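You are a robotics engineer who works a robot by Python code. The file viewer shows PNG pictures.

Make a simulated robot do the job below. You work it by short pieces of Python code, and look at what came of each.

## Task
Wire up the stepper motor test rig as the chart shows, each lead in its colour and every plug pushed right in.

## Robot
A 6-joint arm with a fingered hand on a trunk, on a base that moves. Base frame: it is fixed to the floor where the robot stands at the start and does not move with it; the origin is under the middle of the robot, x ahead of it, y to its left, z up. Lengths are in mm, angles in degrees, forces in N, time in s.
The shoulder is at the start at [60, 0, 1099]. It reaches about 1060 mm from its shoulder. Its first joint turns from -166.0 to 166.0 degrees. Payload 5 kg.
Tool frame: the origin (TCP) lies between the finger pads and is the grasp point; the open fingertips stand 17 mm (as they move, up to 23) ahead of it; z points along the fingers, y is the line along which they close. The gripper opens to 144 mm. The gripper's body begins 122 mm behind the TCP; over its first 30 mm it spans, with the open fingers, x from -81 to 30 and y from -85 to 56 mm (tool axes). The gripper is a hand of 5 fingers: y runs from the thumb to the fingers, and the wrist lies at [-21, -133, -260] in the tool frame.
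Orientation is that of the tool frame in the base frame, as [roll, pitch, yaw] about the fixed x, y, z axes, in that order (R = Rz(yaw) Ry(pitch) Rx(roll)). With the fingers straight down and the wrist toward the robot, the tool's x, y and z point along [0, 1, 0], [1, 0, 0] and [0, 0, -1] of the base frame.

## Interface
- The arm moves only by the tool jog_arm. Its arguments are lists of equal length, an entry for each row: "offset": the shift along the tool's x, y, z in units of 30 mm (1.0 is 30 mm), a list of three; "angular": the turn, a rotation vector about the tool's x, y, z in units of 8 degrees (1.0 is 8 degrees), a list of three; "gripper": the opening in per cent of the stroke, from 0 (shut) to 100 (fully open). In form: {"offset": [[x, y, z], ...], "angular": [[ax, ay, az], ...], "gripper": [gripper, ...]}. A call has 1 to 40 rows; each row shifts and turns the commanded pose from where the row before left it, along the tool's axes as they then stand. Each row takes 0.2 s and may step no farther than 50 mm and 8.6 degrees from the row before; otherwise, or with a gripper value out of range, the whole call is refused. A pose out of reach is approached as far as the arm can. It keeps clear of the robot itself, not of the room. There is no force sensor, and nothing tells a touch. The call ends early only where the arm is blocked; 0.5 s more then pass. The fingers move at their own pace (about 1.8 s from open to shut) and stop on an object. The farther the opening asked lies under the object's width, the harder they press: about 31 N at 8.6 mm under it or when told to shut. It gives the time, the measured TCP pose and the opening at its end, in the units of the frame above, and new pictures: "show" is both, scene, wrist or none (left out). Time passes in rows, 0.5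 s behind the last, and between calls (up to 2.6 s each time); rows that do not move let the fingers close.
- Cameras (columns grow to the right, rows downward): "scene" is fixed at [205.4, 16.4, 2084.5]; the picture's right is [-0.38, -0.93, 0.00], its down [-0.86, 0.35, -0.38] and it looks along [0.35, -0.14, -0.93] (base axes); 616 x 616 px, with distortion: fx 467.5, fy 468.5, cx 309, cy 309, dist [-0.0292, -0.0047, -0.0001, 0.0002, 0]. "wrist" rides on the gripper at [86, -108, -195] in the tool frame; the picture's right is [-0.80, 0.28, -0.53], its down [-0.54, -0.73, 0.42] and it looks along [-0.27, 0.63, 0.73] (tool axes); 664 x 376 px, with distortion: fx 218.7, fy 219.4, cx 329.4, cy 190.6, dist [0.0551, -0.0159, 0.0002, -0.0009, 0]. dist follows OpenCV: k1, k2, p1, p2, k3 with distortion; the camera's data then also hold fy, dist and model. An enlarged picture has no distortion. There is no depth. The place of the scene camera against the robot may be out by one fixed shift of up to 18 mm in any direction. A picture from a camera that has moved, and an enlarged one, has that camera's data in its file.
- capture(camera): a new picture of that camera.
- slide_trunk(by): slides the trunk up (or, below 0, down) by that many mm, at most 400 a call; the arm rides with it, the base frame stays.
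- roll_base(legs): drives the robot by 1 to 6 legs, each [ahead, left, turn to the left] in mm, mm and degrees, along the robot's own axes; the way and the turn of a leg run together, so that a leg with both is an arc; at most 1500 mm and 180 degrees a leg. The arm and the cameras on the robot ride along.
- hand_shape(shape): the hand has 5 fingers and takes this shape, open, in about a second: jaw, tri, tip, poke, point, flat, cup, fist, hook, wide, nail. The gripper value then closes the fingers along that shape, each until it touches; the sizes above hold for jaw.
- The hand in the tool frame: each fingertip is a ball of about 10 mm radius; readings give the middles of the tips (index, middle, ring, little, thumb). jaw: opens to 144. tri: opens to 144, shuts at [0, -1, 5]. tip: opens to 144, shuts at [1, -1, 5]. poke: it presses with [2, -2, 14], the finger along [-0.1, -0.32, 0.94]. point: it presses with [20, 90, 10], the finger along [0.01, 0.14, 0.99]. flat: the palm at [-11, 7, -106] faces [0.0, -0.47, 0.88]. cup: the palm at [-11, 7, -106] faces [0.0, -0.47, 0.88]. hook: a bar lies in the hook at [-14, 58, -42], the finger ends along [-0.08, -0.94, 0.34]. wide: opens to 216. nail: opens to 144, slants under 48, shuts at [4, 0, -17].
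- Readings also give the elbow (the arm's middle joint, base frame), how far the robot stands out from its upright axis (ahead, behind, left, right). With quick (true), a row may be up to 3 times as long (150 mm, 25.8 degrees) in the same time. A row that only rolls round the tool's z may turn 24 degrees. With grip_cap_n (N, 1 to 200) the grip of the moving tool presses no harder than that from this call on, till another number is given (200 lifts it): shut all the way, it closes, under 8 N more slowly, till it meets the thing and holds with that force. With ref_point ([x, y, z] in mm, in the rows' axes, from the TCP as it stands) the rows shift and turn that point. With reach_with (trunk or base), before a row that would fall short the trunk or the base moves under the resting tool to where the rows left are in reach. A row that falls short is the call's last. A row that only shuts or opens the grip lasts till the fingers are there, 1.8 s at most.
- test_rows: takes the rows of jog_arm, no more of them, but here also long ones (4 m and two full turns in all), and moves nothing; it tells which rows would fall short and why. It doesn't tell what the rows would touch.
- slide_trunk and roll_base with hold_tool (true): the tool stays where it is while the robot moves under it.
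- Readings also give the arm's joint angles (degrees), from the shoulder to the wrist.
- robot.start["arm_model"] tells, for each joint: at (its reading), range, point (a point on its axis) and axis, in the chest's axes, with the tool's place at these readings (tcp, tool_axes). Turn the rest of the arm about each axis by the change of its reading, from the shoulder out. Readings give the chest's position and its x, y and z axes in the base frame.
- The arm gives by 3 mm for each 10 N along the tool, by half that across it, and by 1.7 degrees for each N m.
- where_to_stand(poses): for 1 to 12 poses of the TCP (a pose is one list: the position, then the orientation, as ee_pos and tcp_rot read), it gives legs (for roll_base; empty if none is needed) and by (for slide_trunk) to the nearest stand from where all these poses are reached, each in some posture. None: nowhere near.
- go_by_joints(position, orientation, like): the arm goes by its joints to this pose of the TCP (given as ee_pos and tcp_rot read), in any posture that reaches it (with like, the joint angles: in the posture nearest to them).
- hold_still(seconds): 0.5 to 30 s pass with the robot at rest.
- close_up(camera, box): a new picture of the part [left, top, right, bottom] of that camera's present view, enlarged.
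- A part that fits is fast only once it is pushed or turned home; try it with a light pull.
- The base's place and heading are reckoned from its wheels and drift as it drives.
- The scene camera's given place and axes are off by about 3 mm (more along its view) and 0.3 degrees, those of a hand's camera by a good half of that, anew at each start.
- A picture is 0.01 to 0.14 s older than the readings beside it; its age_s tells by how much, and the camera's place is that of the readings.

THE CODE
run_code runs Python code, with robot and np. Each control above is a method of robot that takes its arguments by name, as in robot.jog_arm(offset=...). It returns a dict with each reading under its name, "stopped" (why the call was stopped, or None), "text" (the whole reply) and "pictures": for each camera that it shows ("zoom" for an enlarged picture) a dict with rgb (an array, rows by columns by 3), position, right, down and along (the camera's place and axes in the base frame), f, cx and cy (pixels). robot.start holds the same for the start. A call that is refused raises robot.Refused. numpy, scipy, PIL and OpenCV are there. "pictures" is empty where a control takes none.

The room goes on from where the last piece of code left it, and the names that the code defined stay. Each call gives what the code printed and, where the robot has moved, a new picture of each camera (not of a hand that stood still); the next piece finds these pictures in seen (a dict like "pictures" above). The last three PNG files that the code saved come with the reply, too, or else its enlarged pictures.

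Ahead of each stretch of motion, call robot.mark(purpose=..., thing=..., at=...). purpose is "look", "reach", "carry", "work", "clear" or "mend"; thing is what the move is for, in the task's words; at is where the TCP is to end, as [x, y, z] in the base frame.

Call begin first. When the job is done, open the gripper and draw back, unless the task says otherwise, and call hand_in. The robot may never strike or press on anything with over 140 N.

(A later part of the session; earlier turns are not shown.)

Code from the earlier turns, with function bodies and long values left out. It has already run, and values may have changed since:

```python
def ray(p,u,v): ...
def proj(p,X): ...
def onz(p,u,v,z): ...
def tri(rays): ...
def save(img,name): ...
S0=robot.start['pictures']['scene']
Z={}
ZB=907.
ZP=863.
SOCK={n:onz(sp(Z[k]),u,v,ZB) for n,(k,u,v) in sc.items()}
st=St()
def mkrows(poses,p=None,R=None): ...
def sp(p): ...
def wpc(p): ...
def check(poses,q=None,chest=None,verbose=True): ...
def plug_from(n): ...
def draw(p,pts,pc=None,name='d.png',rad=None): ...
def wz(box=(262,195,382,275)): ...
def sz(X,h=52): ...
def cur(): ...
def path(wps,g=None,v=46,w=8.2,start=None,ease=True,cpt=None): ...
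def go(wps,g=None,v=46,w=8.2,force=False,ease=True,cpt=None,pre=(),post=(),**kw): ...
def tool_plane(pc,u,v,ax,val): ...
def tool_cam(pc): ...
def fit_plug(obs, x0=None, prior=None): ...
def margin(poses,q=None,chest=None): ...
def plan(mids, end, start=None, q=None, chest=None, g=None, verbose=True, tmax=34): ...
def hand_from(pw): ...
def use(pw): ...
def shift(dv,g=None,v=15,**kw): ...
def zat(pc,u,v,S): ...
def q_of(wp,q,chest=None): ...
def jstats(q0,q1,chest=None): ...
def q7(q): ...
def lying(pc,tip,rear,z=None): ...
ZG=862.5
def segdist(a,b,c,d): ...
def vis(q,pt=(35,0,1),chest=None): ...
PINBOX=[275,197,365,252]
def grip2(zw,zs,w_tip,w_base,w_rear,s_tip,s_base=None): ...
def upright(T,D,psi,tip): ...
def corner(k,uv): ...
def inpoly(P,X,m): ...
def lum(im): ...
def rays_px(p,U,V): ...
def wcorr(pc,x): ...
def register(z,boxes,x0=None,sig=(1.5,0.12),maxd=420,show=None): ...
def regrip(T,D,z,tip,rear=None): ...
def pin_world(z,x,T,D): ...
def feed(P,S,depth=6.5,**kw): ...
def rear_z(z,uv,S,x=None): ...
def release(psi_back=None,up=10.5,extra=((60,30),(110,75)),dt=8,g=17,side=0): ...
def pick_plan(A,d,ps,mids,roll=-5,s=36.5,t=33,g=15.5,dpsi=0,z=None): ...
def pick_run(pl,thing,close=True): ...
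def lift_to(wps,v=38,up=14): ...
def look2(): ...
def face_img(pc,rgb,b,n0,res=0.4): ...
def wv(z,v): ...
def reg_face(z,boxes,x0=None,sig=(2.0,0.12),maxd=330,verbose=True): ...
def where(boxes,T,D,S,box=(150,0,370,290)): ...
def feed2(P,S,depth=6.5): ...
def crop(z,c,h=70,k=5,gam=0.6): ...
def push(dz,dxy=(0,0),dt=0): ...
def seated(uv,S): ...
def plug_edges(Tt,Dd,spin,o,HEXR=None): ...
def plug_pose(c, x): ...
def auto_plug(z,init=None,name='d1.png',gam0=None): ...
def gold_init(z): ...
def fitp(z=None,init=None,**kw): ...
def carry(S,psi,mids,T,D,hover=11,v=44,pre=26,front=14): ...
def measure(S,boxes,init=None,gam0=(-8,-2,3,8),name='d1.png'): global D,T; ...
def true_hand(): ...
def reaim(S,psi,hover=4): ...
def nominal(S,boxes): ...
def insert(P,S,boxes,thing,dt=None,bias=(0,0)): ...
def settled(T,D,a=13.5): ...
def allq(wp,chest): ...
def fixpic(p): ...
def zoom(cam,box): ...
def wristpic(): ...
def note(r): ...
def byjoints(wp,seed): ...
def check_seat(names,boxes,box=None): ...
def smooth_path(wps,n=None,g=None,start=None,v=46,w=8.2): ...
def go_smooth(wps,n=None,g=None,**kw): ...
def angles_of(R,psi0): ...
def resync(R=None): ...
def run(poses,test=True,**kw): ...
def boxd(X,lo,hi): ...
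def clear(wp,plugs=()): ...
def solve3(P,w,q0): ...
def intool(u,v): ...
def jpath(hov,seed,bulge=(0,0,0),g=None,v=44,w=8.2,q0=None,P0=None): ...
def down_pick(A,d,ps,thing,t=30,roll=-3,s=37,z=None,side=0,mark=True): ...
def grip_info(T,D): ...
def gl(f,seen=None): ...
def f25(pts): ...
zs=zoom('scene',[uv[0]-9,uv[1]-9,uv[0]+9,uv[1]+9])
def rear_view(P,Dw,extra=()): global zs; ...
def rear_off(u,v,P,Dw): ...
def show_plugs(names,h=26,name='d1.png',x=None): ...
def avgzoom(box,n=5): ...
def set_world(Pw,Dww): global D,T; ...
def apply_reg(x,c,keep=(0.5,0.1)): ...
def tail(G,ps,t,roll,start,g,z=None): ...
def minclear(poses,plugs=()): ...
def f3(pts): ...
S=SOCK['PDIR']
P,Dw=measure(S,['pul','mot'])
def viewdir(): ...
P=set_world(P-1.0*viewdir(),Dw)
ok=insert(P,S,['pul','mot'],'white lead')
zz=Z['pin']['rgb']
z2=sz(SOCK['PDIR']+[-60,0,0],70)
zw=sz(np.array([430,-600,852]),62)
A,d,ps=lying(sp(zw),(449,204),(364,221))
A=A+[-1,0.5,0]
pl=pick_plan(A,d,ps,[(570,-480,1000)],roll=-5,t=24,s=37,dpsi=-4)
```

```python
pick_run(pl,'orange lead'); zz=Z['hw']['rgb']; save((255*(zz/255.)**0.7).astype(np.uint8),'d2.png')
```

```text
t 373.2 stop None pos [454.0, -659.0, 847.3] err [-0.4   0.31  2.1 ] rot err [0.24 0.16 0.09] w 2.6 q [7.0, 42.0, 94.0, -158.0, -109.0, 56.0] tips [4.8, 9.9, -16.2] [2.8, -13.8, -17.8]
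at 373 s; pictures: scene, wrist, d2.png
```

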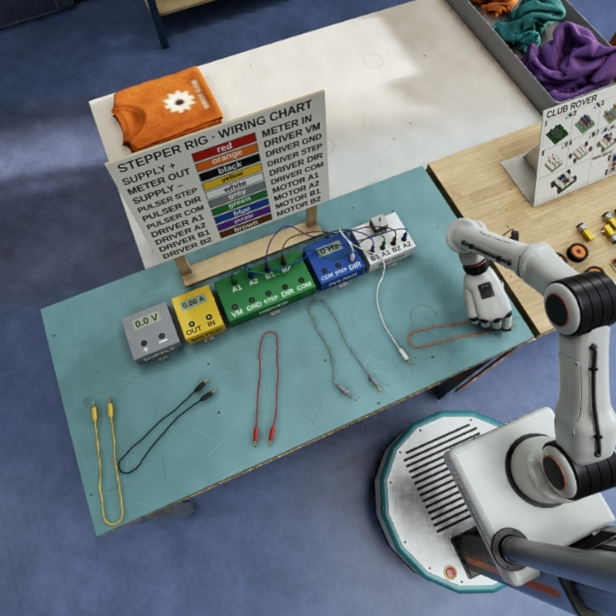

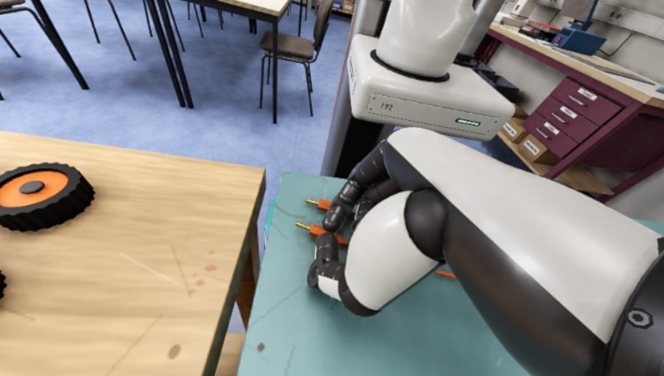

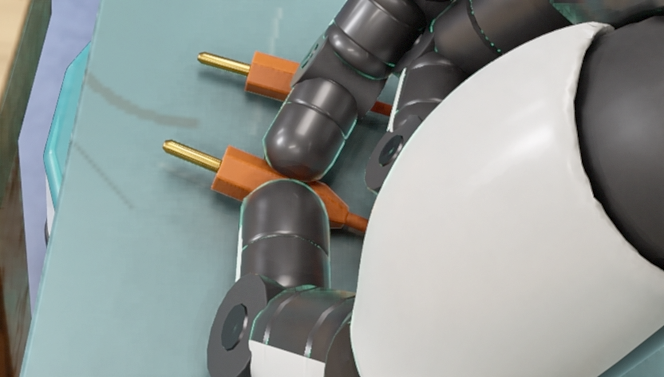

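```python
S=SOCK['MOUT']; robot.mark(purpose='carry',thing='orange lead',at=[float(v) for v in S+[0,0,45]])
c=cur(); lift_to([[c[0]-2,c[1]+3,c[2]+50,c[3]-4,19,-4]],v=24)
Z['pin']=zoom('wrist',PINBOX); T,D=fitp(gam0=(-5,0,5),name='d1.png'); grip_info(T,D); Ts,Ds=settled(T,D,12.5)
def scan(n,others,pss):
    for ps in pss:
        e=upright(Ts,Ds,ps,SOCK[n]+[0,0,-18]); print(n,ps,{k:v for k,v in clear(e,others).items() if k in others})
scan('MIN',('MOUT','VM'),(180,185,190,195,200,205))
scan('MOUT',('MIN','S-'),(145,155,165,170))
scan('COM',('DIR','PCOM'),(170,180,190,195,200))
scan('S-',('MOUT','S+'),(170,180,190,200)); scan('VM',('GND','MIN','MOUT'),(150,160,170,175))
print({k:SOCK[k].round() for k in ('S+','S-','MOUT','MIN','VM','GND','STEP','DIR','COM')})
```

```text
rows 4 ok True maxerr 0.0 min [   7.   36.   95. -158. -114.   55.] max [  10.   42.   95. -151. -109.   56.] end [  10.   36.   95. -151. -114.   55.] sing 103 maxstep 3
t 375.1 stop None pos [452.6, -654.2, 893.7] err [-0.36  0.54 -1.23] rot err [-0.16  0.32  0.14] w 1.8 q [10.0, 36.0, 95.0, -151.0, -114.0, 56.0] tips [5.2, 11.2, -14.8] [2.8, -13.8, -17.8]
init [  0.8 147.  165.   24. ]
plug fit px [144.88 166.36  23.2    8.29   7.23] others [(np.float64(1.26), np.float64(8.3)), (np.float64(1.26), np.float64(9.7)), (np.float64(1.25), np.float64(7.8)), (np.float64(1.25), np.float64(8.6)), (np.float64(1.24), np.float64(-9.1))] 
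 T [39.41 -1.52 -1.35] a 10.3 b -3.2 grip at 37.7
axis at x=2: [ 2.    0.61 -8.17] a 10.3 b -3.2 L 37.7
MIN 180 {'MOUT': (-5, 1), 'VM': (11, 5)}
MIN 185 {'MOUT': (-1, 1), 'VM': (7, 5)}
MIN 190 {'MOUT': (3, 1), 'VM': (4, 5)}
MIN 195 {'MOUT': (7, 1), 'VM': (2, 5)}
MIN 200 {'MOUT': (11, 1), 'VM': (-3, 6)}
MIN 205 {'MOUT': (15, 1), 'VM': (-8, 6)}
MOUT 145 {'MIN': (26, 4), 'S-': (-2, 2)}
MOUT 155 {'MIN': (21, 5), 'S-': (-10, 2)}
MOUT 165 {'MIN': (13, 5), 'S-': (-1, 2)}
MOUT 170 {'MIN': (8, 5), 'S-': (5, 2)}
COM 170 {'DIR': (-13, 1), 'PCOM': (17, 5)}
COM 180 {'DIR': (-5, 1), 'PCOM': (8, 5)}
COM 190 {'DIR': (3, 1), 'PCOM': (1, 5)}
COM 195 {'DIR': (7, 1), 'PCOM': (-2, 5)}
COM 200 {'DIR': (11, 1), 'PCOM': (-4, 6)}
S- 170 {'MOUT': (27, 5), 'S+': (-13, 1)}
S- 180 {'MOUT': (19, 5), 'S+': (-5, 1)}
S- 190 {'MOUT': (13, 5), 'S+': (3, 1)}
S- 200 {'MOUT': (4, 6), 'S+': (11, 1)}
VM 150 {'GND': (24, 4), 'MIN': (-12, 2)}
VM 160 {'GND': (17, 5), 'MIN': (-11, 2)}
VM 170 {'GND': (8, 5), 'MIN': (3, 2)}
VM 175 {'GND': (4, 5), 'MIN': (9, 2)}
{'S+': array([740., 277., 900.]), 'S-': array([741., 227., 900.]), 'MOUT': array([743., 142., 900.]), 'MIN': array([745.,  92., 900.]), 'VM': array([747.,  17., 900.]), 'GND': array([748., -33., 900.]), 'STEP': array([750., -83., 900.]), 'DIR': array([ 751., -133.,  900.]), 'COM': array([ 752., -183.,  900.])}
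at 375 s; pictures: scene, wrist, d1.png
```

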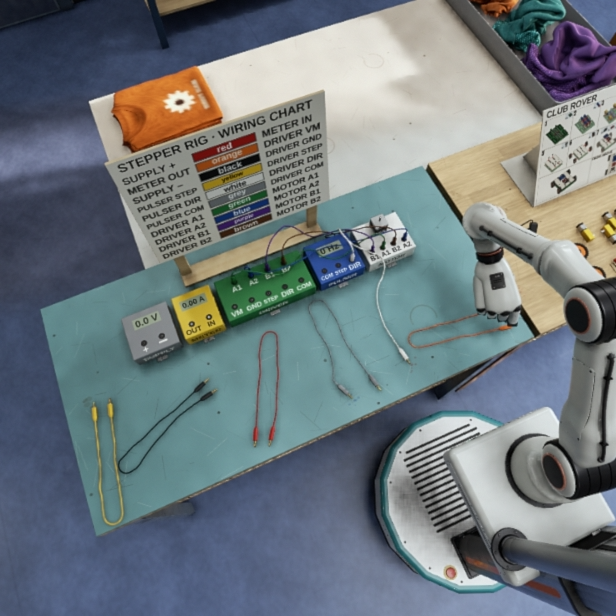

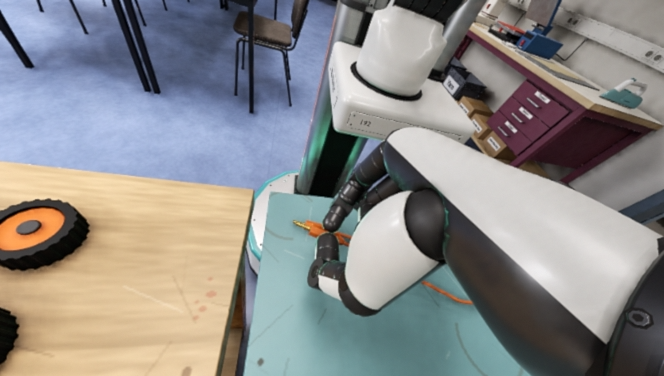

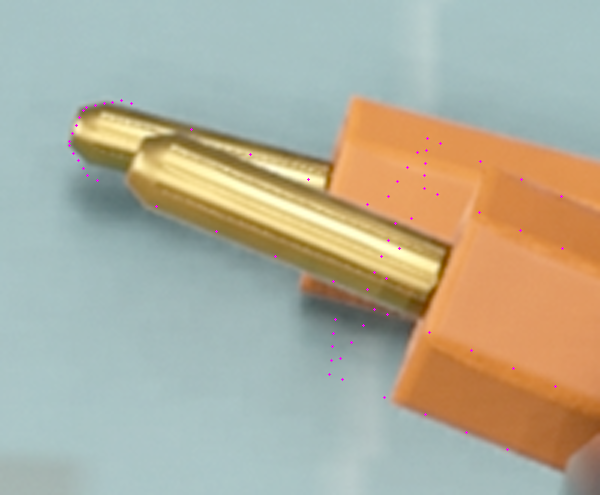

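```python
T,D=fitp(init=(165,181,22),gam0=(-3,2,6),name=None); grip_info(T,D); Ts,Ds=settled(T,D,12.5)
tests={'yel1':[613,457,862.5,352,28,-4],'yel2':[607,416,862.5,352,28,-4],'blk1':[581,184,862.5,292,28,-4],'blk2':[542,168,862.5,292,28,-4],'white':[472,-370,862.5,190,28,-3],'S+':[732,277,918,150,-77,0],'MOUT':[735,142,918,180,-77,0],'MIN':[737,90,918,200,-77,0],'PSTEP':[748,-294,918,150,-77,0],'lay':[355,165,1425,190,-15,0]}
for y in (-20,30):
    print(y)
    for k,w in tests.items(): print('  ',k,allq(w,(0,y,1099,0)))
for ps,t_ in ((215,-15),(200,-15),(190,-20)):
    print(ps,t_,q_of([430,-620,1470,ps,t_,0],np.array([20,-5,60,-110,-120,100.])),q_of([400,-420,1470,ps,t_,0],np.array([20,-5,60,-110,-120,100.])))
```

```text
plug fit px [162.56 182.85  20.17   1.45   9.55] others [(np.float64(1.62), np.float64(1.5)), (np.float64(1.59), np.float64(1.5)), (np.float64(1.59), np.float64(1.5)), (np.float64(1.58), np.float64(1.7)), (np.float64(1.58), np.float64(1.7))] 
 T [35.04 -0.3   2.4 ] a 18.5 b -2.3 grip at 35.6
axis at x=2: [ 2.    1.07 -8.66] a 18.5 b -2.3 L 35.6
-20
   yel1 --
   yel2 [43,-180,-118,27] [43,-80,118,127]
   blk1 [53,-142,-138,73] [53,-68,139,148]
   blk2 [68,-149,-127,68]
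   white [43,-109,-151,112] [43,-54,151,167]
   S+ [108,53,-64,-82] [108,-162,64,64]
   MOUT [119,-19,-71,-47] [119,121,71,93]
   MIN [106,-52,-83,-28] [106,80,83,104]
   PSTEP [108,-30,-69,-41] [108,112,69,101]
   lay [81,-99,-123,139] [81,-5,123,-126]
30
   yel1 [45,179,-117,26] [45,-79,117,128]
   yel2 [60,174,-107,25] [60,-75,107,137]
   blk1 [63,-151,-129,65] [63,-64,129,152]
   blk2 [76,-156,-120,62] [76,-58,120,160]
   white --
   S+ [114,46,-65,-77] [114,-169,65,68]
   MOUT [119,-26,-74,-45] [119,113,74,94]
   MIN [104,-56,-86,-25] [104,73,86,105]
   PSTEP [102,-36,-69,-37] [102,106,69,106]
   lay [81,-90,-133,138] [81,-8,133,-140]
215 -15 None None
200 -15 None [   6.23   -1.91   58.69  -53.57 -169.95  163.96]
190 -20 None [   7.7    -9.6    67.22  -80.91 -141.26  140.87]
at 375 s; pictures: none, as the robot has not moved
```

```python
W1=[(450,-655,1090,225,0,0),(440,-605,1320,195,-20,0),(420,-520,1435,186,-24,0)]
pa,e1=path(W1,v=44); pb,e2=smooth_path([(405,-470,1462,186,-22,0),(385,-415,1468,187,-20,0)],n=8,start=e1)
poses=pa+pb; ok,Q=check(poses); assert ok
run(poses); st.psi,st.t,st.roll=e2[3:]
z=sz(np.array([440,-420,900]),70); save(z['rgb'],'d2.png')
```

```text
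rows 22 ok True maxerr 0.0 min [   7.  -13.   70. -147. -146.   56.] max [  33.   33.   95.  -77. -117.  140.] end [   7.  -13.   71.  -85. -137.  140.] sing 65 maxstep 9
t 380.0 stop None pos [391.4, -397.5, 1454.2] err [-1.47  1.48  1.09] rot err [ 0.22 -0.28 -0.07] w 1.2 q [7.0, -14.0, 71.0, -86.0, -136.0, 140.0] tips [5.3, 9.0, -15.8] [4.4, -14.1, -17.3]
at 381 s; pictures: scene, wrist, d2.png
```

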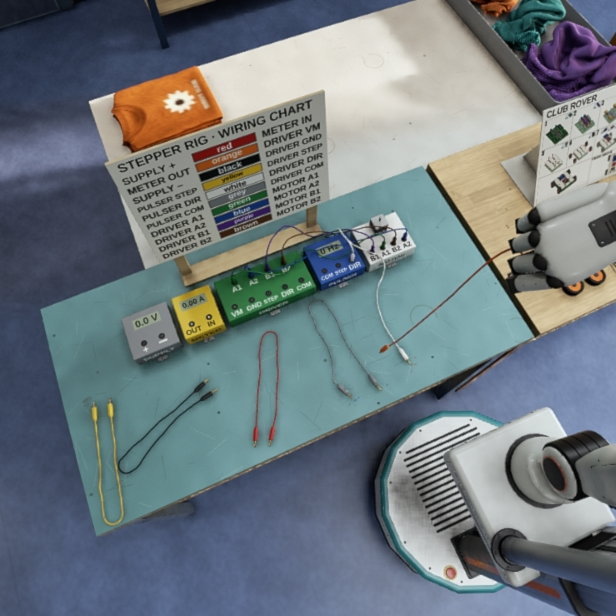

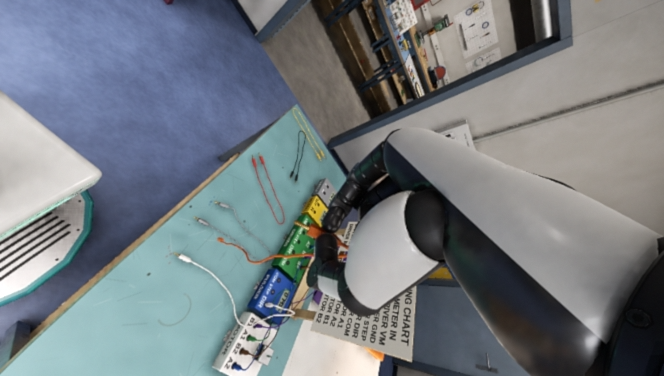

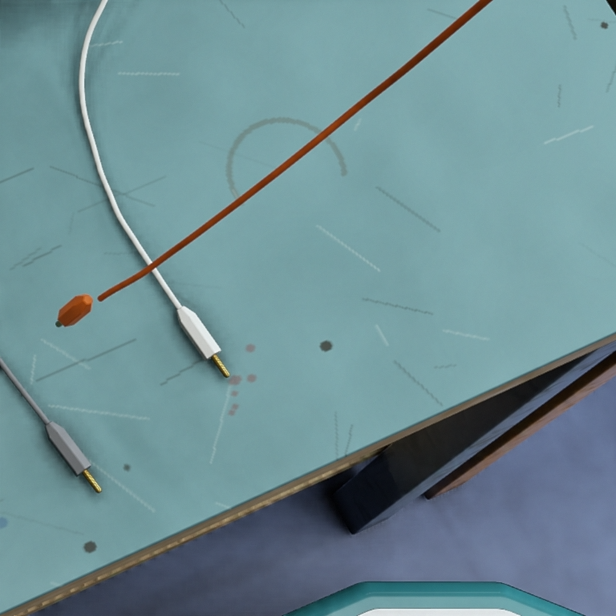

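```python
old=st.last; mp0=st.mp.copy(); mR0=st.mR.copy()
robot.mark(purpose='carry',thing='orange lead',at=[float(v) for v in st.p+[0,565,0]])
r=robot.roll_base(legs=[[0,565,0]]); note(r); print(r['stopped'],r['robot x, y, heading'],st.chest,st.mp-mp0,r['time_s'])
z=sz(np.array([470,150,880]),75); save(z['rgb'],'d2.png')
```

```text
None [-0.9, 64.6, 1.0] (np.float64(3.9626823217243765), np.float64(53.36164162664104), np.float64(1097.6999999999998), np.float64(0.7491968578996)) [  0.88 578.3   -1.8 ] 384.6
at 386 s; pictures: scene, wrist, d2.png
```

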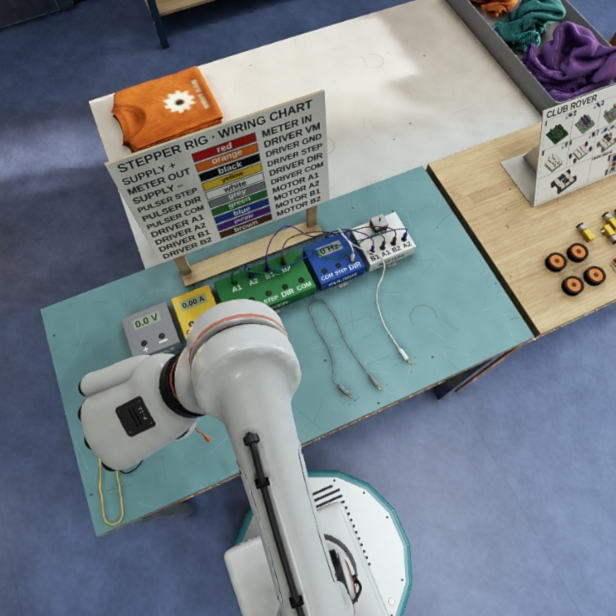

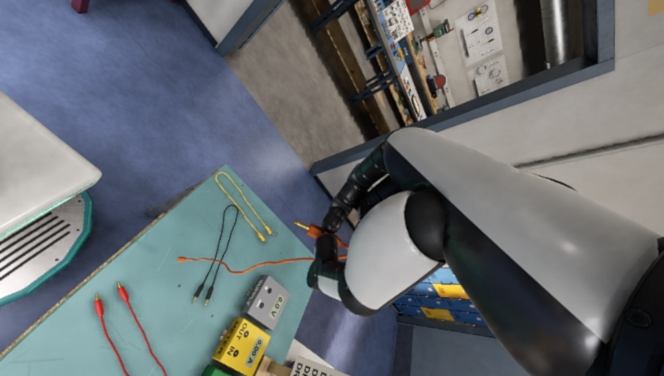

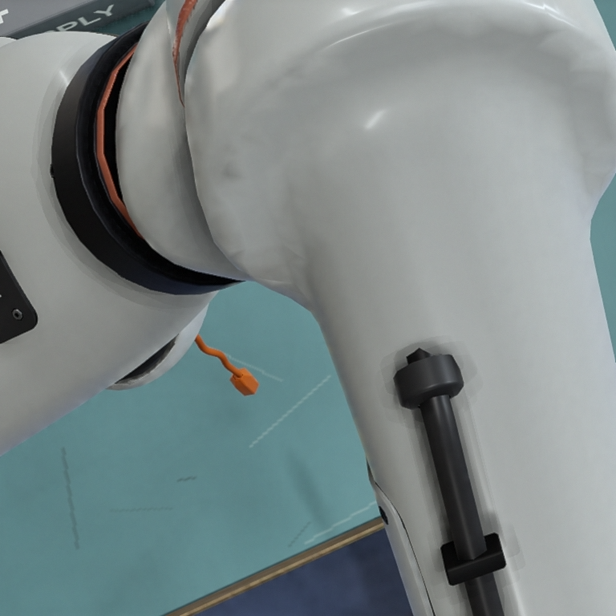

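```python
Z['a']=wz((170,265,330,376)); draw(Z['a'],[SOCK[n] for n in ('S+','S-','MOUT','MIN','VM')],wpc(Z['a']),'d1.png'); print(proj(wpc(Z['a']),[SOCK[n] for n in ('S+','S-','MOUT','MIN','VM')]).round(1))
Z['b']=wz((80,225,230,325)); save(Z['b']['rgb'],'d2.png')
z=sz(np.array([440,170,900]),40); save(z['rgb'],'d3.png')
```

```text
[[393.4  93.6]
 [366.4 142.8]
 [314.5 237.2]
 [279.8 300.5]
 [220.2 408.7]]
at 386 s; pictures: d1.png, d2.png, d3.png
```

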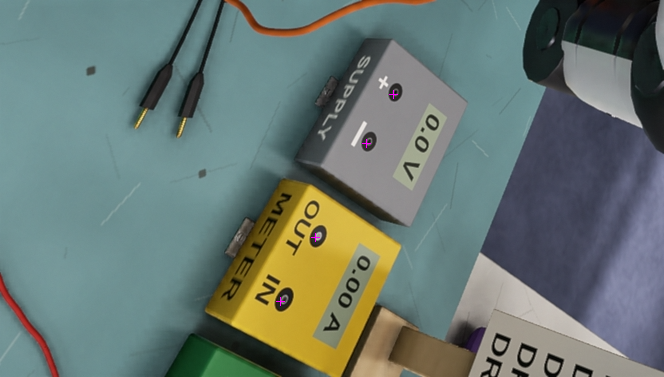

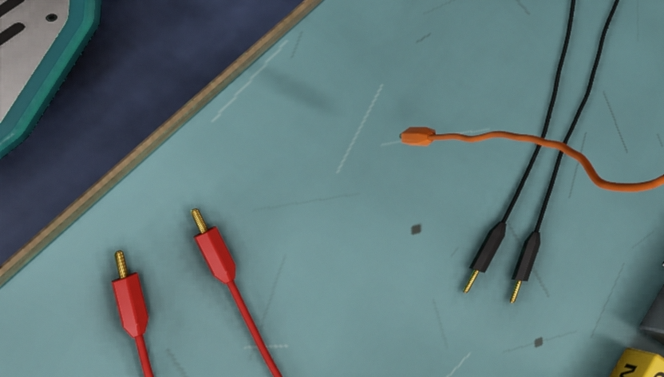

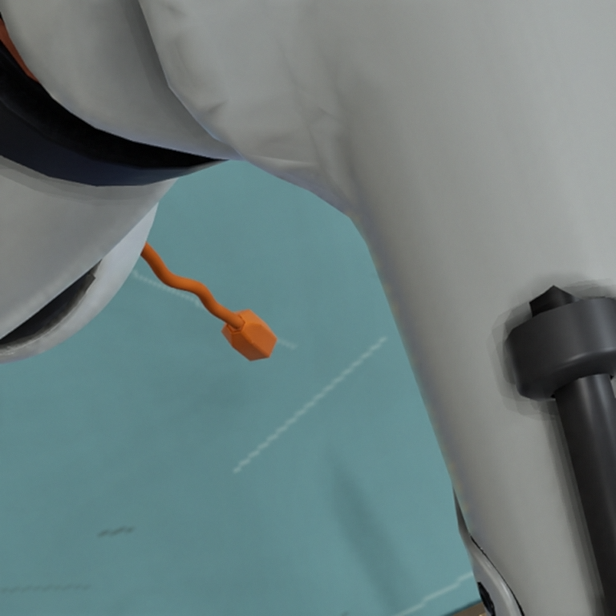

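```python
obs={'S+':(395.5,92),'S-':(369,141),'MOUT':(319,236),'MIN':(284.5,299)}
dd=np.array([SOCK[n]-onz(wpc(Z['a']),*uv,ZB) for n,uv in obs.items()]); print(dd.round(1))
print('red tips',onz(wpc(Z['b']),196,210,ZP),onz(wpc(Z['b']),121,251,ZP),'black tips',onz(wpc(Z['b']),466,291,ZP),onz(wpc(Z['b']),513,303,ZP))
sh=dd.mean(0); apply_reg(np.r_[sh,0,0,0],np.zeros(3),keep=(0,0)); resync(); print(st.mp-st.p)
pcb=dict(wpc(Z['b'])); pcb['position']=pcb['position']+sh
Xr,er=tri([ray(sp(z),236,322),ray(pcb,434,136)]); print(Xr,er,cur())
Z['pin']=zoom('wrist',PINBOX); T,D=fitp(gam0=(-3,2,6),name='d1.png'); grip_info(T,D)
```

```text
[[-1.3 -2.5  0. ]
 [-1.6 -2.6  0. ]
 [-3.6 -2.6  0. ]
 [-3.5 -2.5  0. ]]
red tips [385.42  95.02 854.5 ] [373.64  60.31 854.5 ] black tips [562.32 139.9  854.5 ] [599.32 150.66 854.5 ]
[  0.79 -15.12   0.  ] [ 0.    0.   -0.24] (np.float64(1.4628511233150658), np.float64(50.77816830213625), np.float64(1097.6999999999998), np.float64(0.7491968578996))
resynced [ 391.49  163.18 1453.72] 187.5953038117692 -20.00011218807754 0.18793847951401968
[-0.06  0.89 -1.32]
[434.9  184.16 949.71] [np.float64(0.8333161228648747), np.float64(0.8333161228647339)] [ 381.98  161.26 1468.61  187.6   -20.      0.19]
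init [  0.86 157.   167.    24.  ]
plug fit px [156.4  168.14  25.62   5.73  -1.8 ] others [(np.float64(1.96), np.float64(5.7)), (np.float64(1.96), np.float64(5.7)), (np.float64(1.96), np.float64(5.8)), (np.float64(1.96), np.float64(5.7)), (np.float64(1.96), np.float64(5.7))] 
 T [37.49 -0.21 -0.27] a 11.9 b 0.3 grip at 36.3
axis at x=2: [ 2.   -0.39 -7.73] a 11.9 b 0.3 L 36.3
at 386 s; pictures: scene, wrist, d1.png
```

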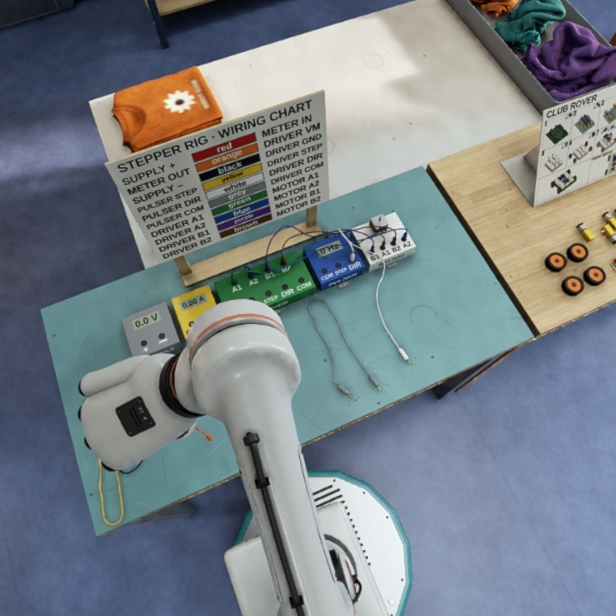

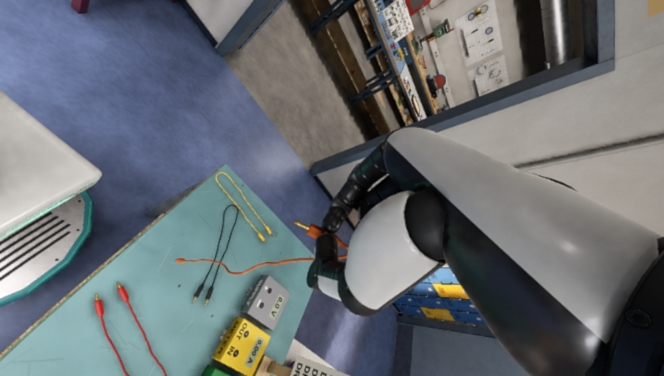

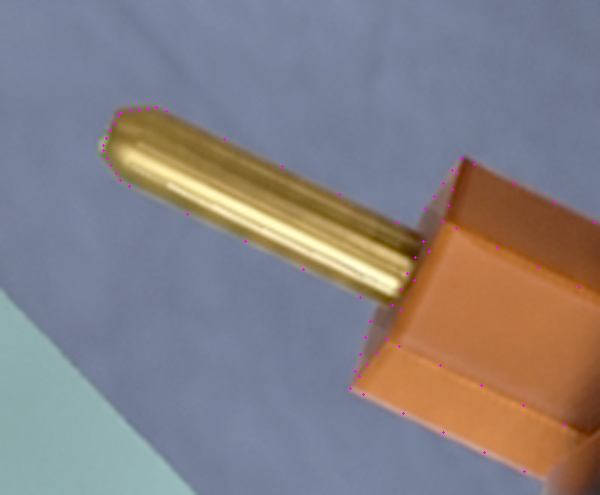

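```python
S=SOCK['MOUT']; robot.mark(purpose='carry',thing='orange lead',at=[float(v) for v in S+[0,0,45]])
pa,e1=path([(364,157,1421,189,-17,0)],v=14); ok,Q=check(pa); assert ok
run(pa); st.psi,st.t,st.roll=e1[3:]
Ts,Ds=settled(T,D,12)
carry(S,180,[(428,118,1352,190,-22,0),(510,72,1262,190,-36,0),(600,62,1155,188,-54,0),(690,112,1050,183,-70,0)],Ts,Ds,hover=10,pre=36,front=8,v=38)
P,Dw=measure(S,['met','sup','drv']); grip_info(T,D); save(Z['pin']['rgb'],'d3.png'); rear_view(P,Dw)
```

```text
rows 5 ok True maxerr 0.0 min [   7.  -18.   72.  -87. -137.  135.] max [   8.  -14.   82.  -85. -135.  140.] end [   8.  -18.   82.  -87. -135.  135.] sing 73 maxstep 3
t 388.4 stop None pos [370.2, 175.7, 1404.9] err [-0.95 -0.03 -0.73] rot err [ 0.02 -0.1  -0.24] w 1.4 q [8.0, -18.0, 83.0, -88.0, -134.0, 134.0] tips [5.3, 9.8, -16.5] [3.3, -13.8, -17.3]
margin 16.7 rows 14 (1, 1) q end [  6.  27. 123. -32. -71. -40.]
rows 22 ok True maxerr 0.0 min [   6.  -18.   84. -100. -133.  -42.] max [ 22.  33. 124. -29. -63. 130.] end [  6.  33. 121. -29. -73. -42.] sing 86 maxstep 13
t 394.5 stop None pos [749.6, 160.1, 946.7] err [-1.05 -0.01  0.8 ] rot err [-0.02 -0.    0.07] w 0.9 q [6.0, 33.0, 121.0, -29.0, -73.0, -42.0] tips [5.3, 9.8, -16.5] [4.0, -13.7, -17.5]
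face [ 0.71 -0.28  0.11  0.27  0.24 -0.08] sd [0.17 0.08 0.13] ['met ncc 0.98', 'sup ncc 0.98']
init [  1. 157. 162.  24.]
plug fit px [156.96 159.32  26.81   5.87   1.36] others [(np.float64(2.2), np.float64(5.9)), (np.float64(2.2), np.float64(5.9)), (np.float64(2.19), np.float64(5.3)), (np.float64(2.13), np.float64(0.0)), (np.float64(2.1), np.float64(0.1))] 
 T [38.12  0.75 -0.84] a 11.1 b 1.2 grip at 36.7
tip - socket [ 1.4  -1.51  9.82] dir [-0.02  0.03 -1.  ] hand-cmd [ 0.5 -1.5  0.8]
axis at x=2: [ 2.    0.01 -7.92] a 11.1 b 1.2 L 36.7
rear predicted px [[304.7 313.9]]
at 395 s; pictures: scene, wrist, d1.png, d3.png, d2.png
```

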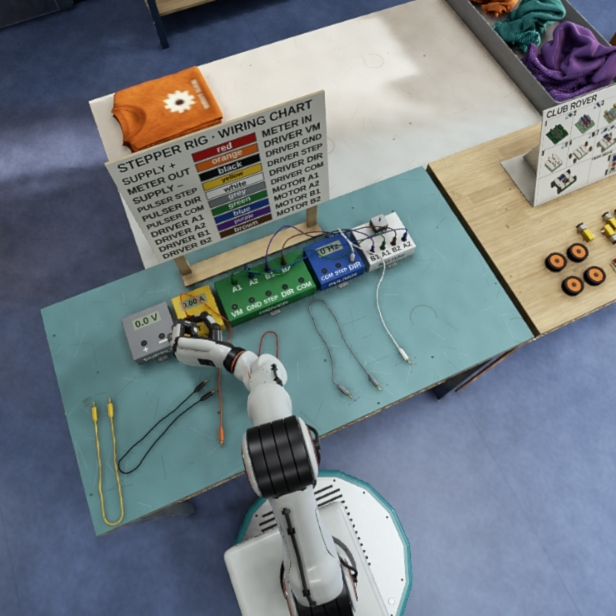

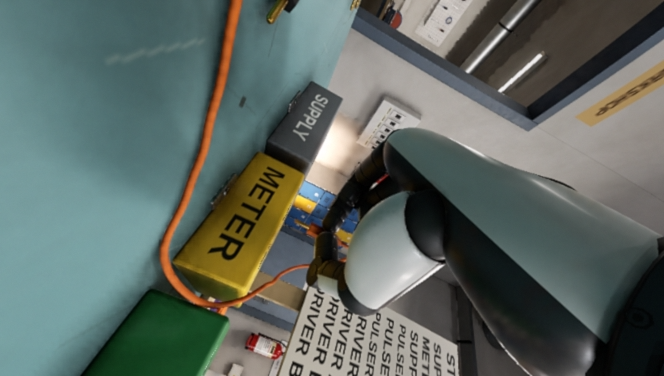

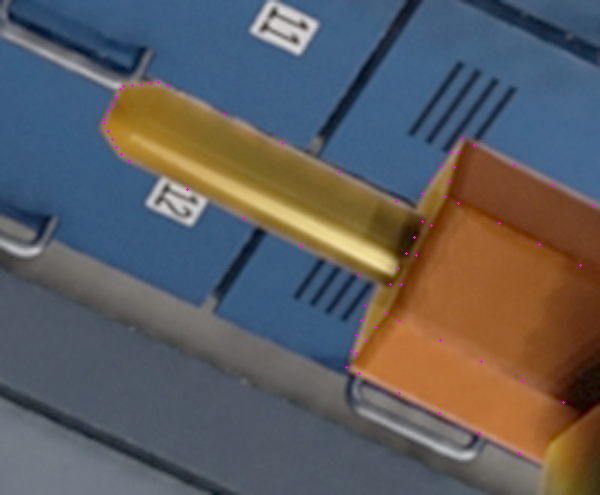

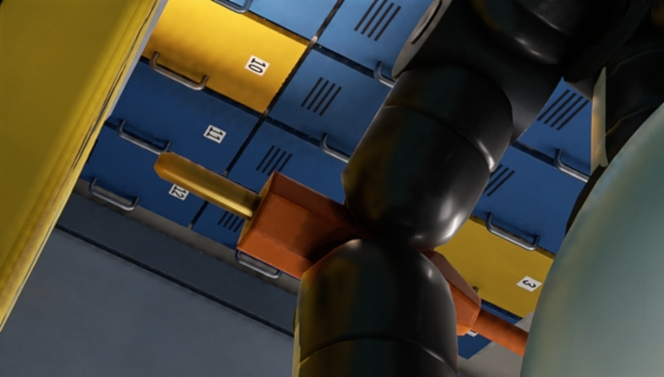

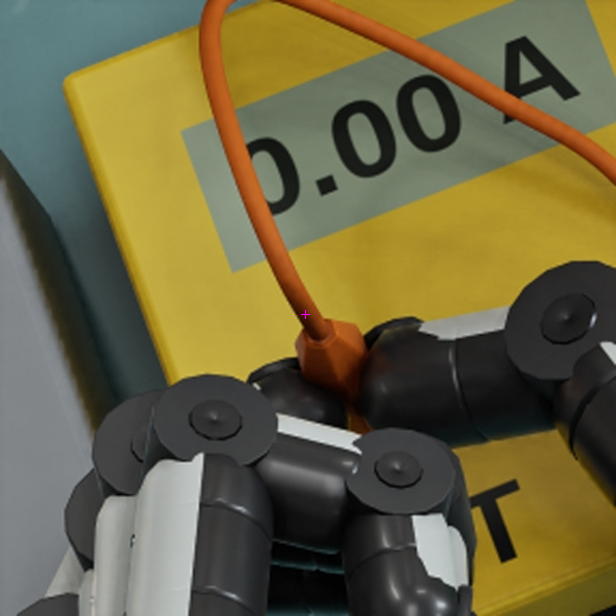

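```python
o=rear_off(319,331,P,Dw); v=viewdir(); print(v,o@v,o@np.cross([0,0,1],v))
print('pin px in scene if fit',proj(sp(zs),[P,P-8*Dw,P-16*Dw,S]).round())
zm=onz(sp(S0),*proj(sp(S0),S)[0],ZB)
for n in ('MOUT','MIN','S+','S-'): print(n,SOCK[n].round(1))
```

```text
rear seen - fit [-3.91 -1.34  0.  ]
[0.88 0.48 0.  ] -4.073688577278717 0.6901015335669837
pin px in scene if fit [[371. 431.]
 [361. 413.]
 [351. 396.]
 [378. 460.]]
MOUT [743.3 142.1 899.6]
MIN [744.7  92.2 899.6]
S+ [739.5 276.9 899.6]
S- [740.9 227.  899.6]
at 395 s; pictures: none, as the robot has not moved
```

```python
P=set_world(P-3.0*v,Dw); print(P-S)
ok=insert(P,S,['met','sup'],'orange lead'); print(ok)
zz=Z['pin']['rgb']; save((255*(zz/255.)**0.6).astype(np.uint8),'d1.png')
```

```text
[-1.23 -2.94  9.82]
t 396.3 stop None pos [752.9, 163.0, 930.3] err [ 1.04 -0.07  0.71] rot err [-0.02 -0.    0.07] w 0.9 q [6.0, 36.0, 120.0, -28.0, -75.0, -44.0] tips [5.7, 9.6, -15.3] [4.2, -12.9, -19.1]
nominal tip [ 0.82  0.45 -6.53] hand-cmd [ 0.42 -0.84 -0.11]
t 398.0 stop None pos [752.2, 162.3, 917.0] err [ 0.77 -0.54 10.28] rot err [ 0.27 -0.7   0.22] w 0.3 q [6.0, 36.0, 119.0, -31.0, -71.0, -41.0] tips [5.0, 10.6, -14.3] [1.7, -11.1, -19.4]
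nominal tip [ -2.     0.08 -19.51] hand-cmd [ 0.43 -2.65  9.46]
rear px if home [504. 314.] 1 mm short [510. 316.] cam z 887
True
at 398 s; pictures: scene, wrist, d1.png
```

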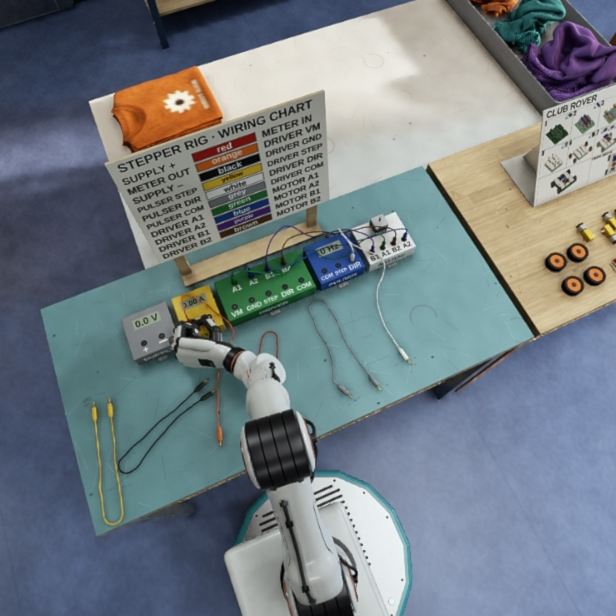

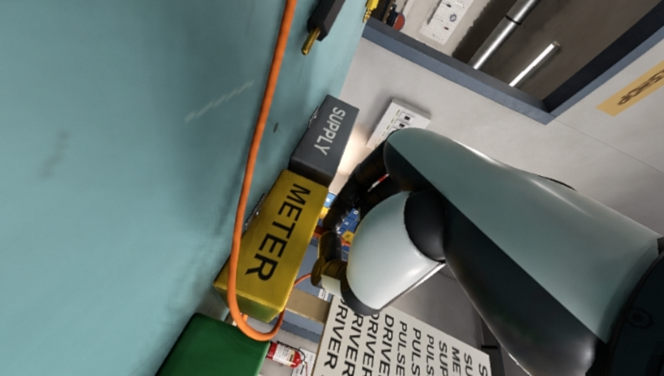

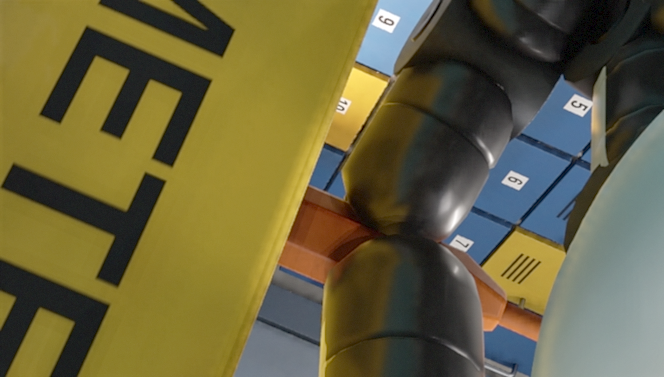

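```python
robot.mark(purpose='clear',thing='orange lead',at=[float(v) for v in st.p+[-110,0,85]])
release(up=9.5); check_seat(['MOUT'],['met','sup'])
zy=sz(np.array([620,435,852]),40); save(zy['rgb'],'d2.png')
z2=sz(np.array([560,120,852]),85); save(z2['rgb'],'d3.png')
```

```text
t 401.1 stop None pos [639.8, 161.8, 989.8] err [-1.31 -0.58  1.53] rot err [ 0.08 -0.1   0.05] w 25.1 q [7.0, 10.0, 137.0, -45.0, -59.0, -29.0] tips [3.2, 23.2, -14.8] [3.8, -24.3, -17.8]
at 401 s; pictures: scene, wrist, d1.png, d2.png, d3.png
```

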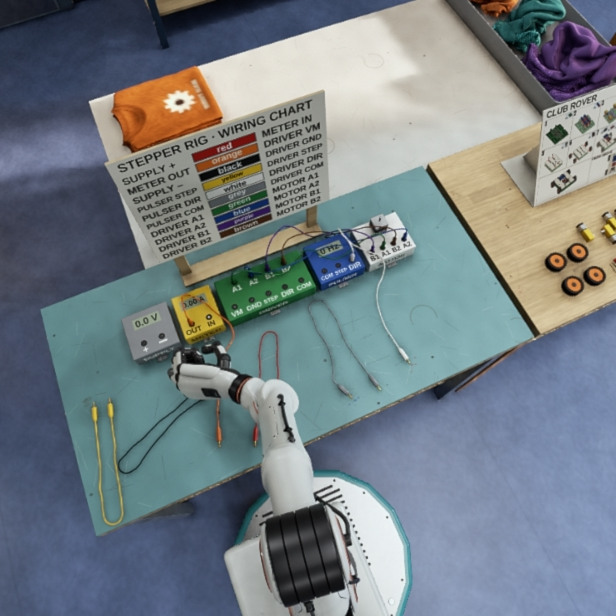

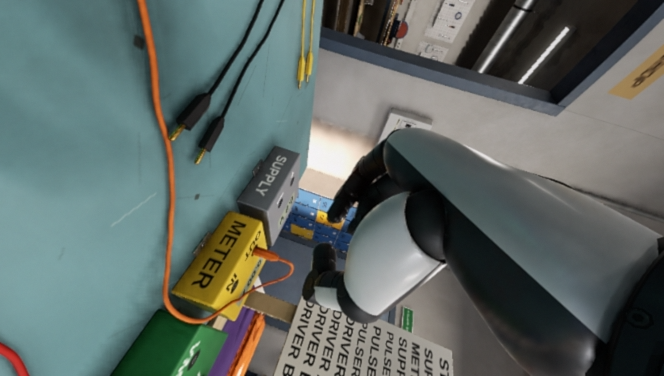

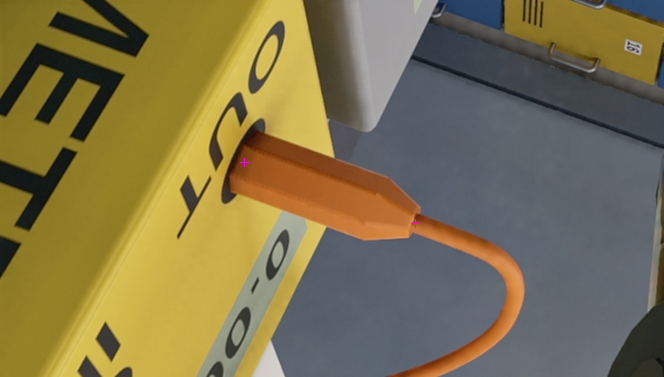

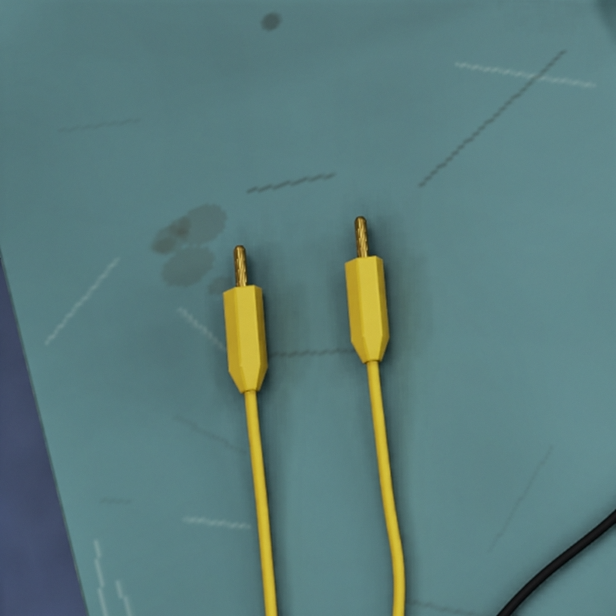

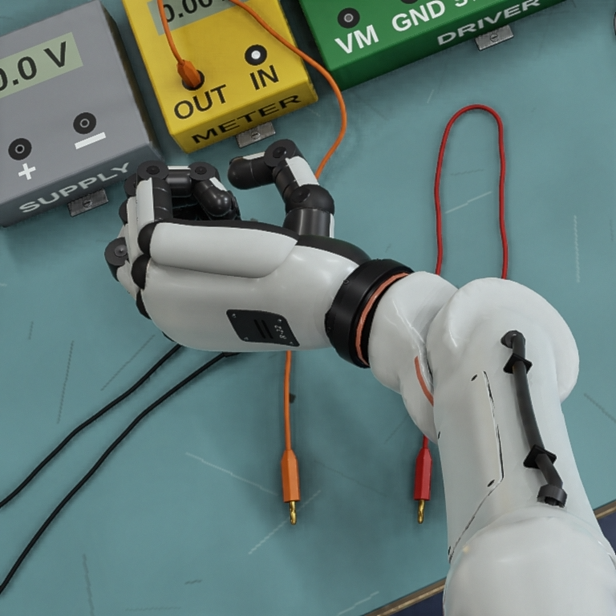

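```python
A,d,ps=lying(sp(zy),(240,245),(250,391)); lying(sp(zy),(361,216),(373,361)); ps-=360; G=A-37*d
for t_ in (30,26): print(allq([G[0],G[1],862.5,ps,t_,-5],st.chest), allq([G[0],G[1],900,ps,t_,-5],st.chest))
hov=[G[0],G[1],ZG+42,ps,28,-5]
jp,Qo=jpath(hov,[-50,50,55,-79,110,128],bulge=(0,0,35),g=15.5); print(Qo.round().T); print(np.array([angles_of(R,90) for p,R,g in jp]).round().T); print(minclear(jp,('MOUT',)))
print(robot.test_rows(**mkrows(jp))['text'][:300])
```

```text
tip [650.59 452.97 854.5 ] psi 351.4 len 51.9
tip [644.54 411.29 854.5 ] psi 351.5 len 51.9
[52,176,-113,28] [52,-79,113,133] [53,177,-116,28] [52,-81,116,130]
[49,180,-116,25] [49,-78,116,128] [49,-179,-119,25] [49,-80,119,124]
rows 28 min [-52.   4.  51. -80. -55. -25.] max [  5.  63. 137. -46. 118. 127.] low 903.0
[[  5.   2.  -2.  -6.  -9. -13. -16. -19. -22. -25. -27. -30. -32. -34. -37. -39. -41. -42. -44. -46. -47. -48. -49. -50. -51. -51. -52. -52.]
 [  9.   7.   5.   5.   4.   5.   5.   6.   8.   9.  11.  13.  16.  18.  21.  24.  26.  30.  33.  36.  39.  43.  47.  50.  54.  57.  61.  63.]
 [137. 136. 135. 133. 131. 129. 127. 124. 122. 119. 116. 114. 111. 108. 105. 102.  98.  95.  91.  87.  83.  79.  74.  70.  65.  59.  54.  51.]
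 [-46. -48. -49. -51. -53. -54. -56. -57. -59. -60. -61. -63. -64. -65. -67. -68. -69. -70. -72. -73. -74. -75. -76. -77. -78. -79. -80. -80.]
 [-55. -47. -39. -31. -23. -15.  -7.  -0.   7.  14.  22.  28.  35.  42.  49.  55.  62.  68.  74.  80.  85.  91.  96. 102. 107. 111. 116. 118.]
 [-25. -17. -10.  -3.   3.  10.  17.  23.  30.  36.  42.  48.  54.  60.  66.  72.  77.  83.  88.  93.  98. 103. 108. 112. 117. 121. 125. 127.]]
[[178. 174. 168. 163. 157. 150. 143. 136. 129. 122. 114. 107.  99.  91.  84.  76.  68.  61.  53.  46.  38.  30.  23.  16.   8.   1.  -6.  -9.]
 [-62. -56. -50. -44. -39. -34. -29. -25. -22. -19. -16. -14. -12. -11.  -9.  -8.  -6.  -4.  -2.   0.   3.   7.  10.  14.  18.  22.  26.  28.]
 [ -1.  -3.  -5.  -6.  -7.  -7.  -7.  -6.  -6.  -5.  -4.  -4.  -3.  -3.  -3.  -4.  -5.  -6.  -7.  -8.  -9. -10. -10. -10. -10.  -8.  -6.  -5.]]
{}
every row is in reach
fingertips at the last pose, as now bent (base frame): [[609.0, 452.0, 904.0], [575.0, 490.0, 940.0], [551.0, 497.0, 940.0], [532.0, 501.0, 940.0], [614.0, 499.0, 903.0]]
at 401 s; pictures: scene, wrist
```

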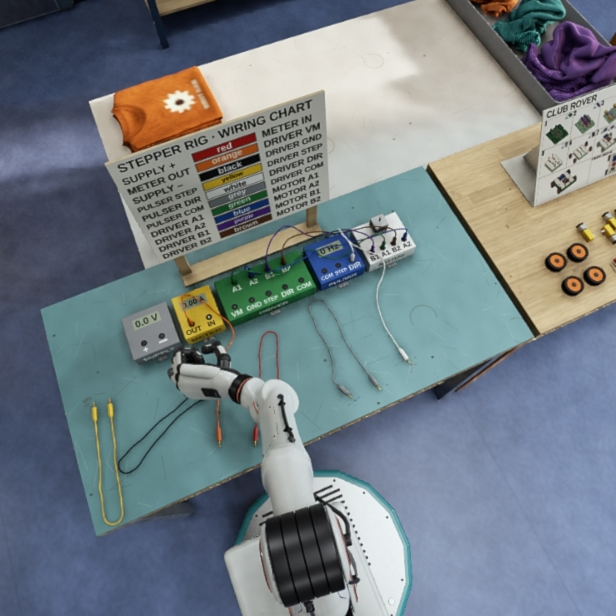

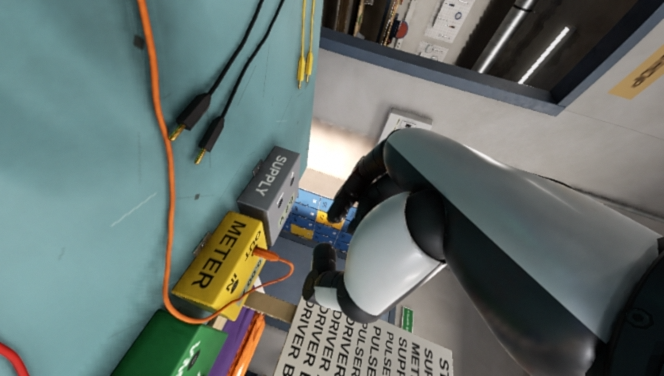

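```python
def jpath_x(hov,seed,**kw):
    best=None
    import io,contextlib
    for w_ in (8.2,8.0,7.8,7.6,7.4):
        with contextlib.redirect_stdout(io.StringIO()): jp_,Q_=jpath(hov,seed,w=w_,v=44*w_/8.2,**kw)
        m=np.abs(Q_[:,4]).min()
        if best is None or m>best[0]+0.3: best=(m,jp_,Q_)
        if m>2.8: break
    print('rows',len(best[1]),'min |q5| %.1f'%best[0],'min',best[2].min(0).round(),'max',best[2].max(0).round()); return best[1],best[2]
jp,Qo=jpath_x(hov,[-50,50,55,-79,110,128],bulge=(0,0,35),g=15.5)
robot.mark(purpose='reach',thing='yellow lead',at=[float(v) for v in jp[-1][0]-[0,0,42]])
run(jp); st.psi,st.t,st.roll=hov[3:]
Z['hw']=wz((240,175,400,305)); zz=Z['hw']['rgb']; save((255*(zz/255.)**0.8).astype(np.uint8),'d1.png')
```

```text
rows 30 min |q5| 3.0 min [-52.   4.  51. -80. -55. -25.] max [  5.  63. 137. -46. 118. 127.]
t 407.5 stop None pos [616.6, 473.9, 888.5] err [1.12 0.58 1.03] rot err [-0.02  0.19 -0.51] w 22.1 q [-52.0, 63.0, 50.0, -81.0, 119.0, 126.0] tips [3.6, 22.5, -15.6] [2.9, -22.6, -18.6]
at 407 s; pictures: scene, wrist, d1.png
```

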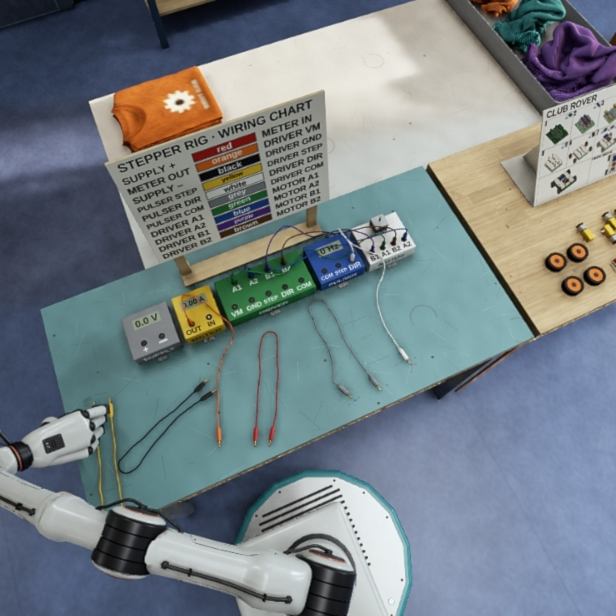

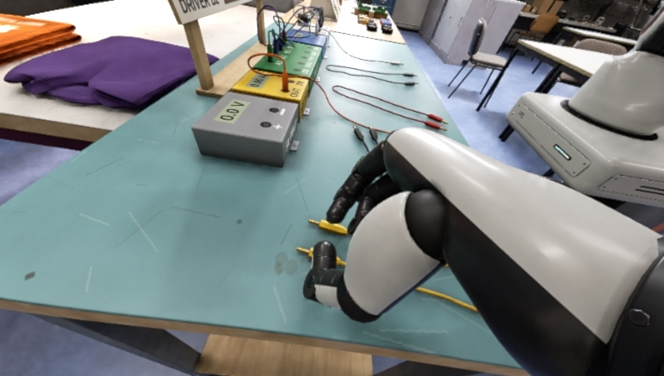

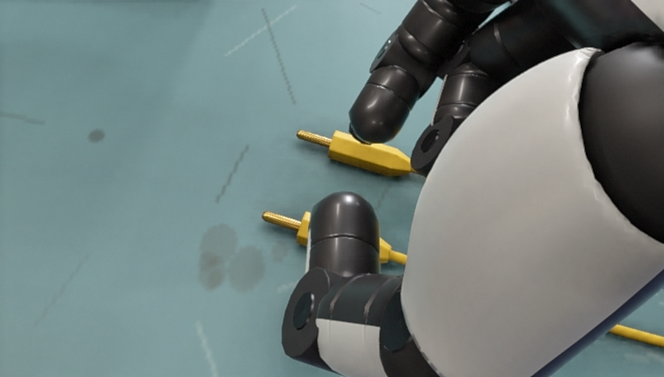

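```python
A,d,ps=lying(wpc(Z['hw']),(262,215),(390,254)); lying(wpc(Z['hw']),(297,133),(410,167))
down_pick(A,d,ps,'yellow lead',t=28,roll=-5,mark=False)
```

```text
tip [650.71 453.53 854.5 ] psi 352.6 len 52.8
tip [644.71 411.37 854.5 ] psi 352.0 len 51.9
t 410.4 stop None pos [616.2, 473.9, 847.7] err [1.21 0.99 2.23] rot err [-0.12  0.09 -0.03] w 2.9 q [-52.0, 66.0, 52.0, -78.0, 113.0, 131.0] tips [6.3, 11.6, -16.1] [4.4, -13.3, -18.6]
at 410 s; pictures: scene, wrist, d1.png
```

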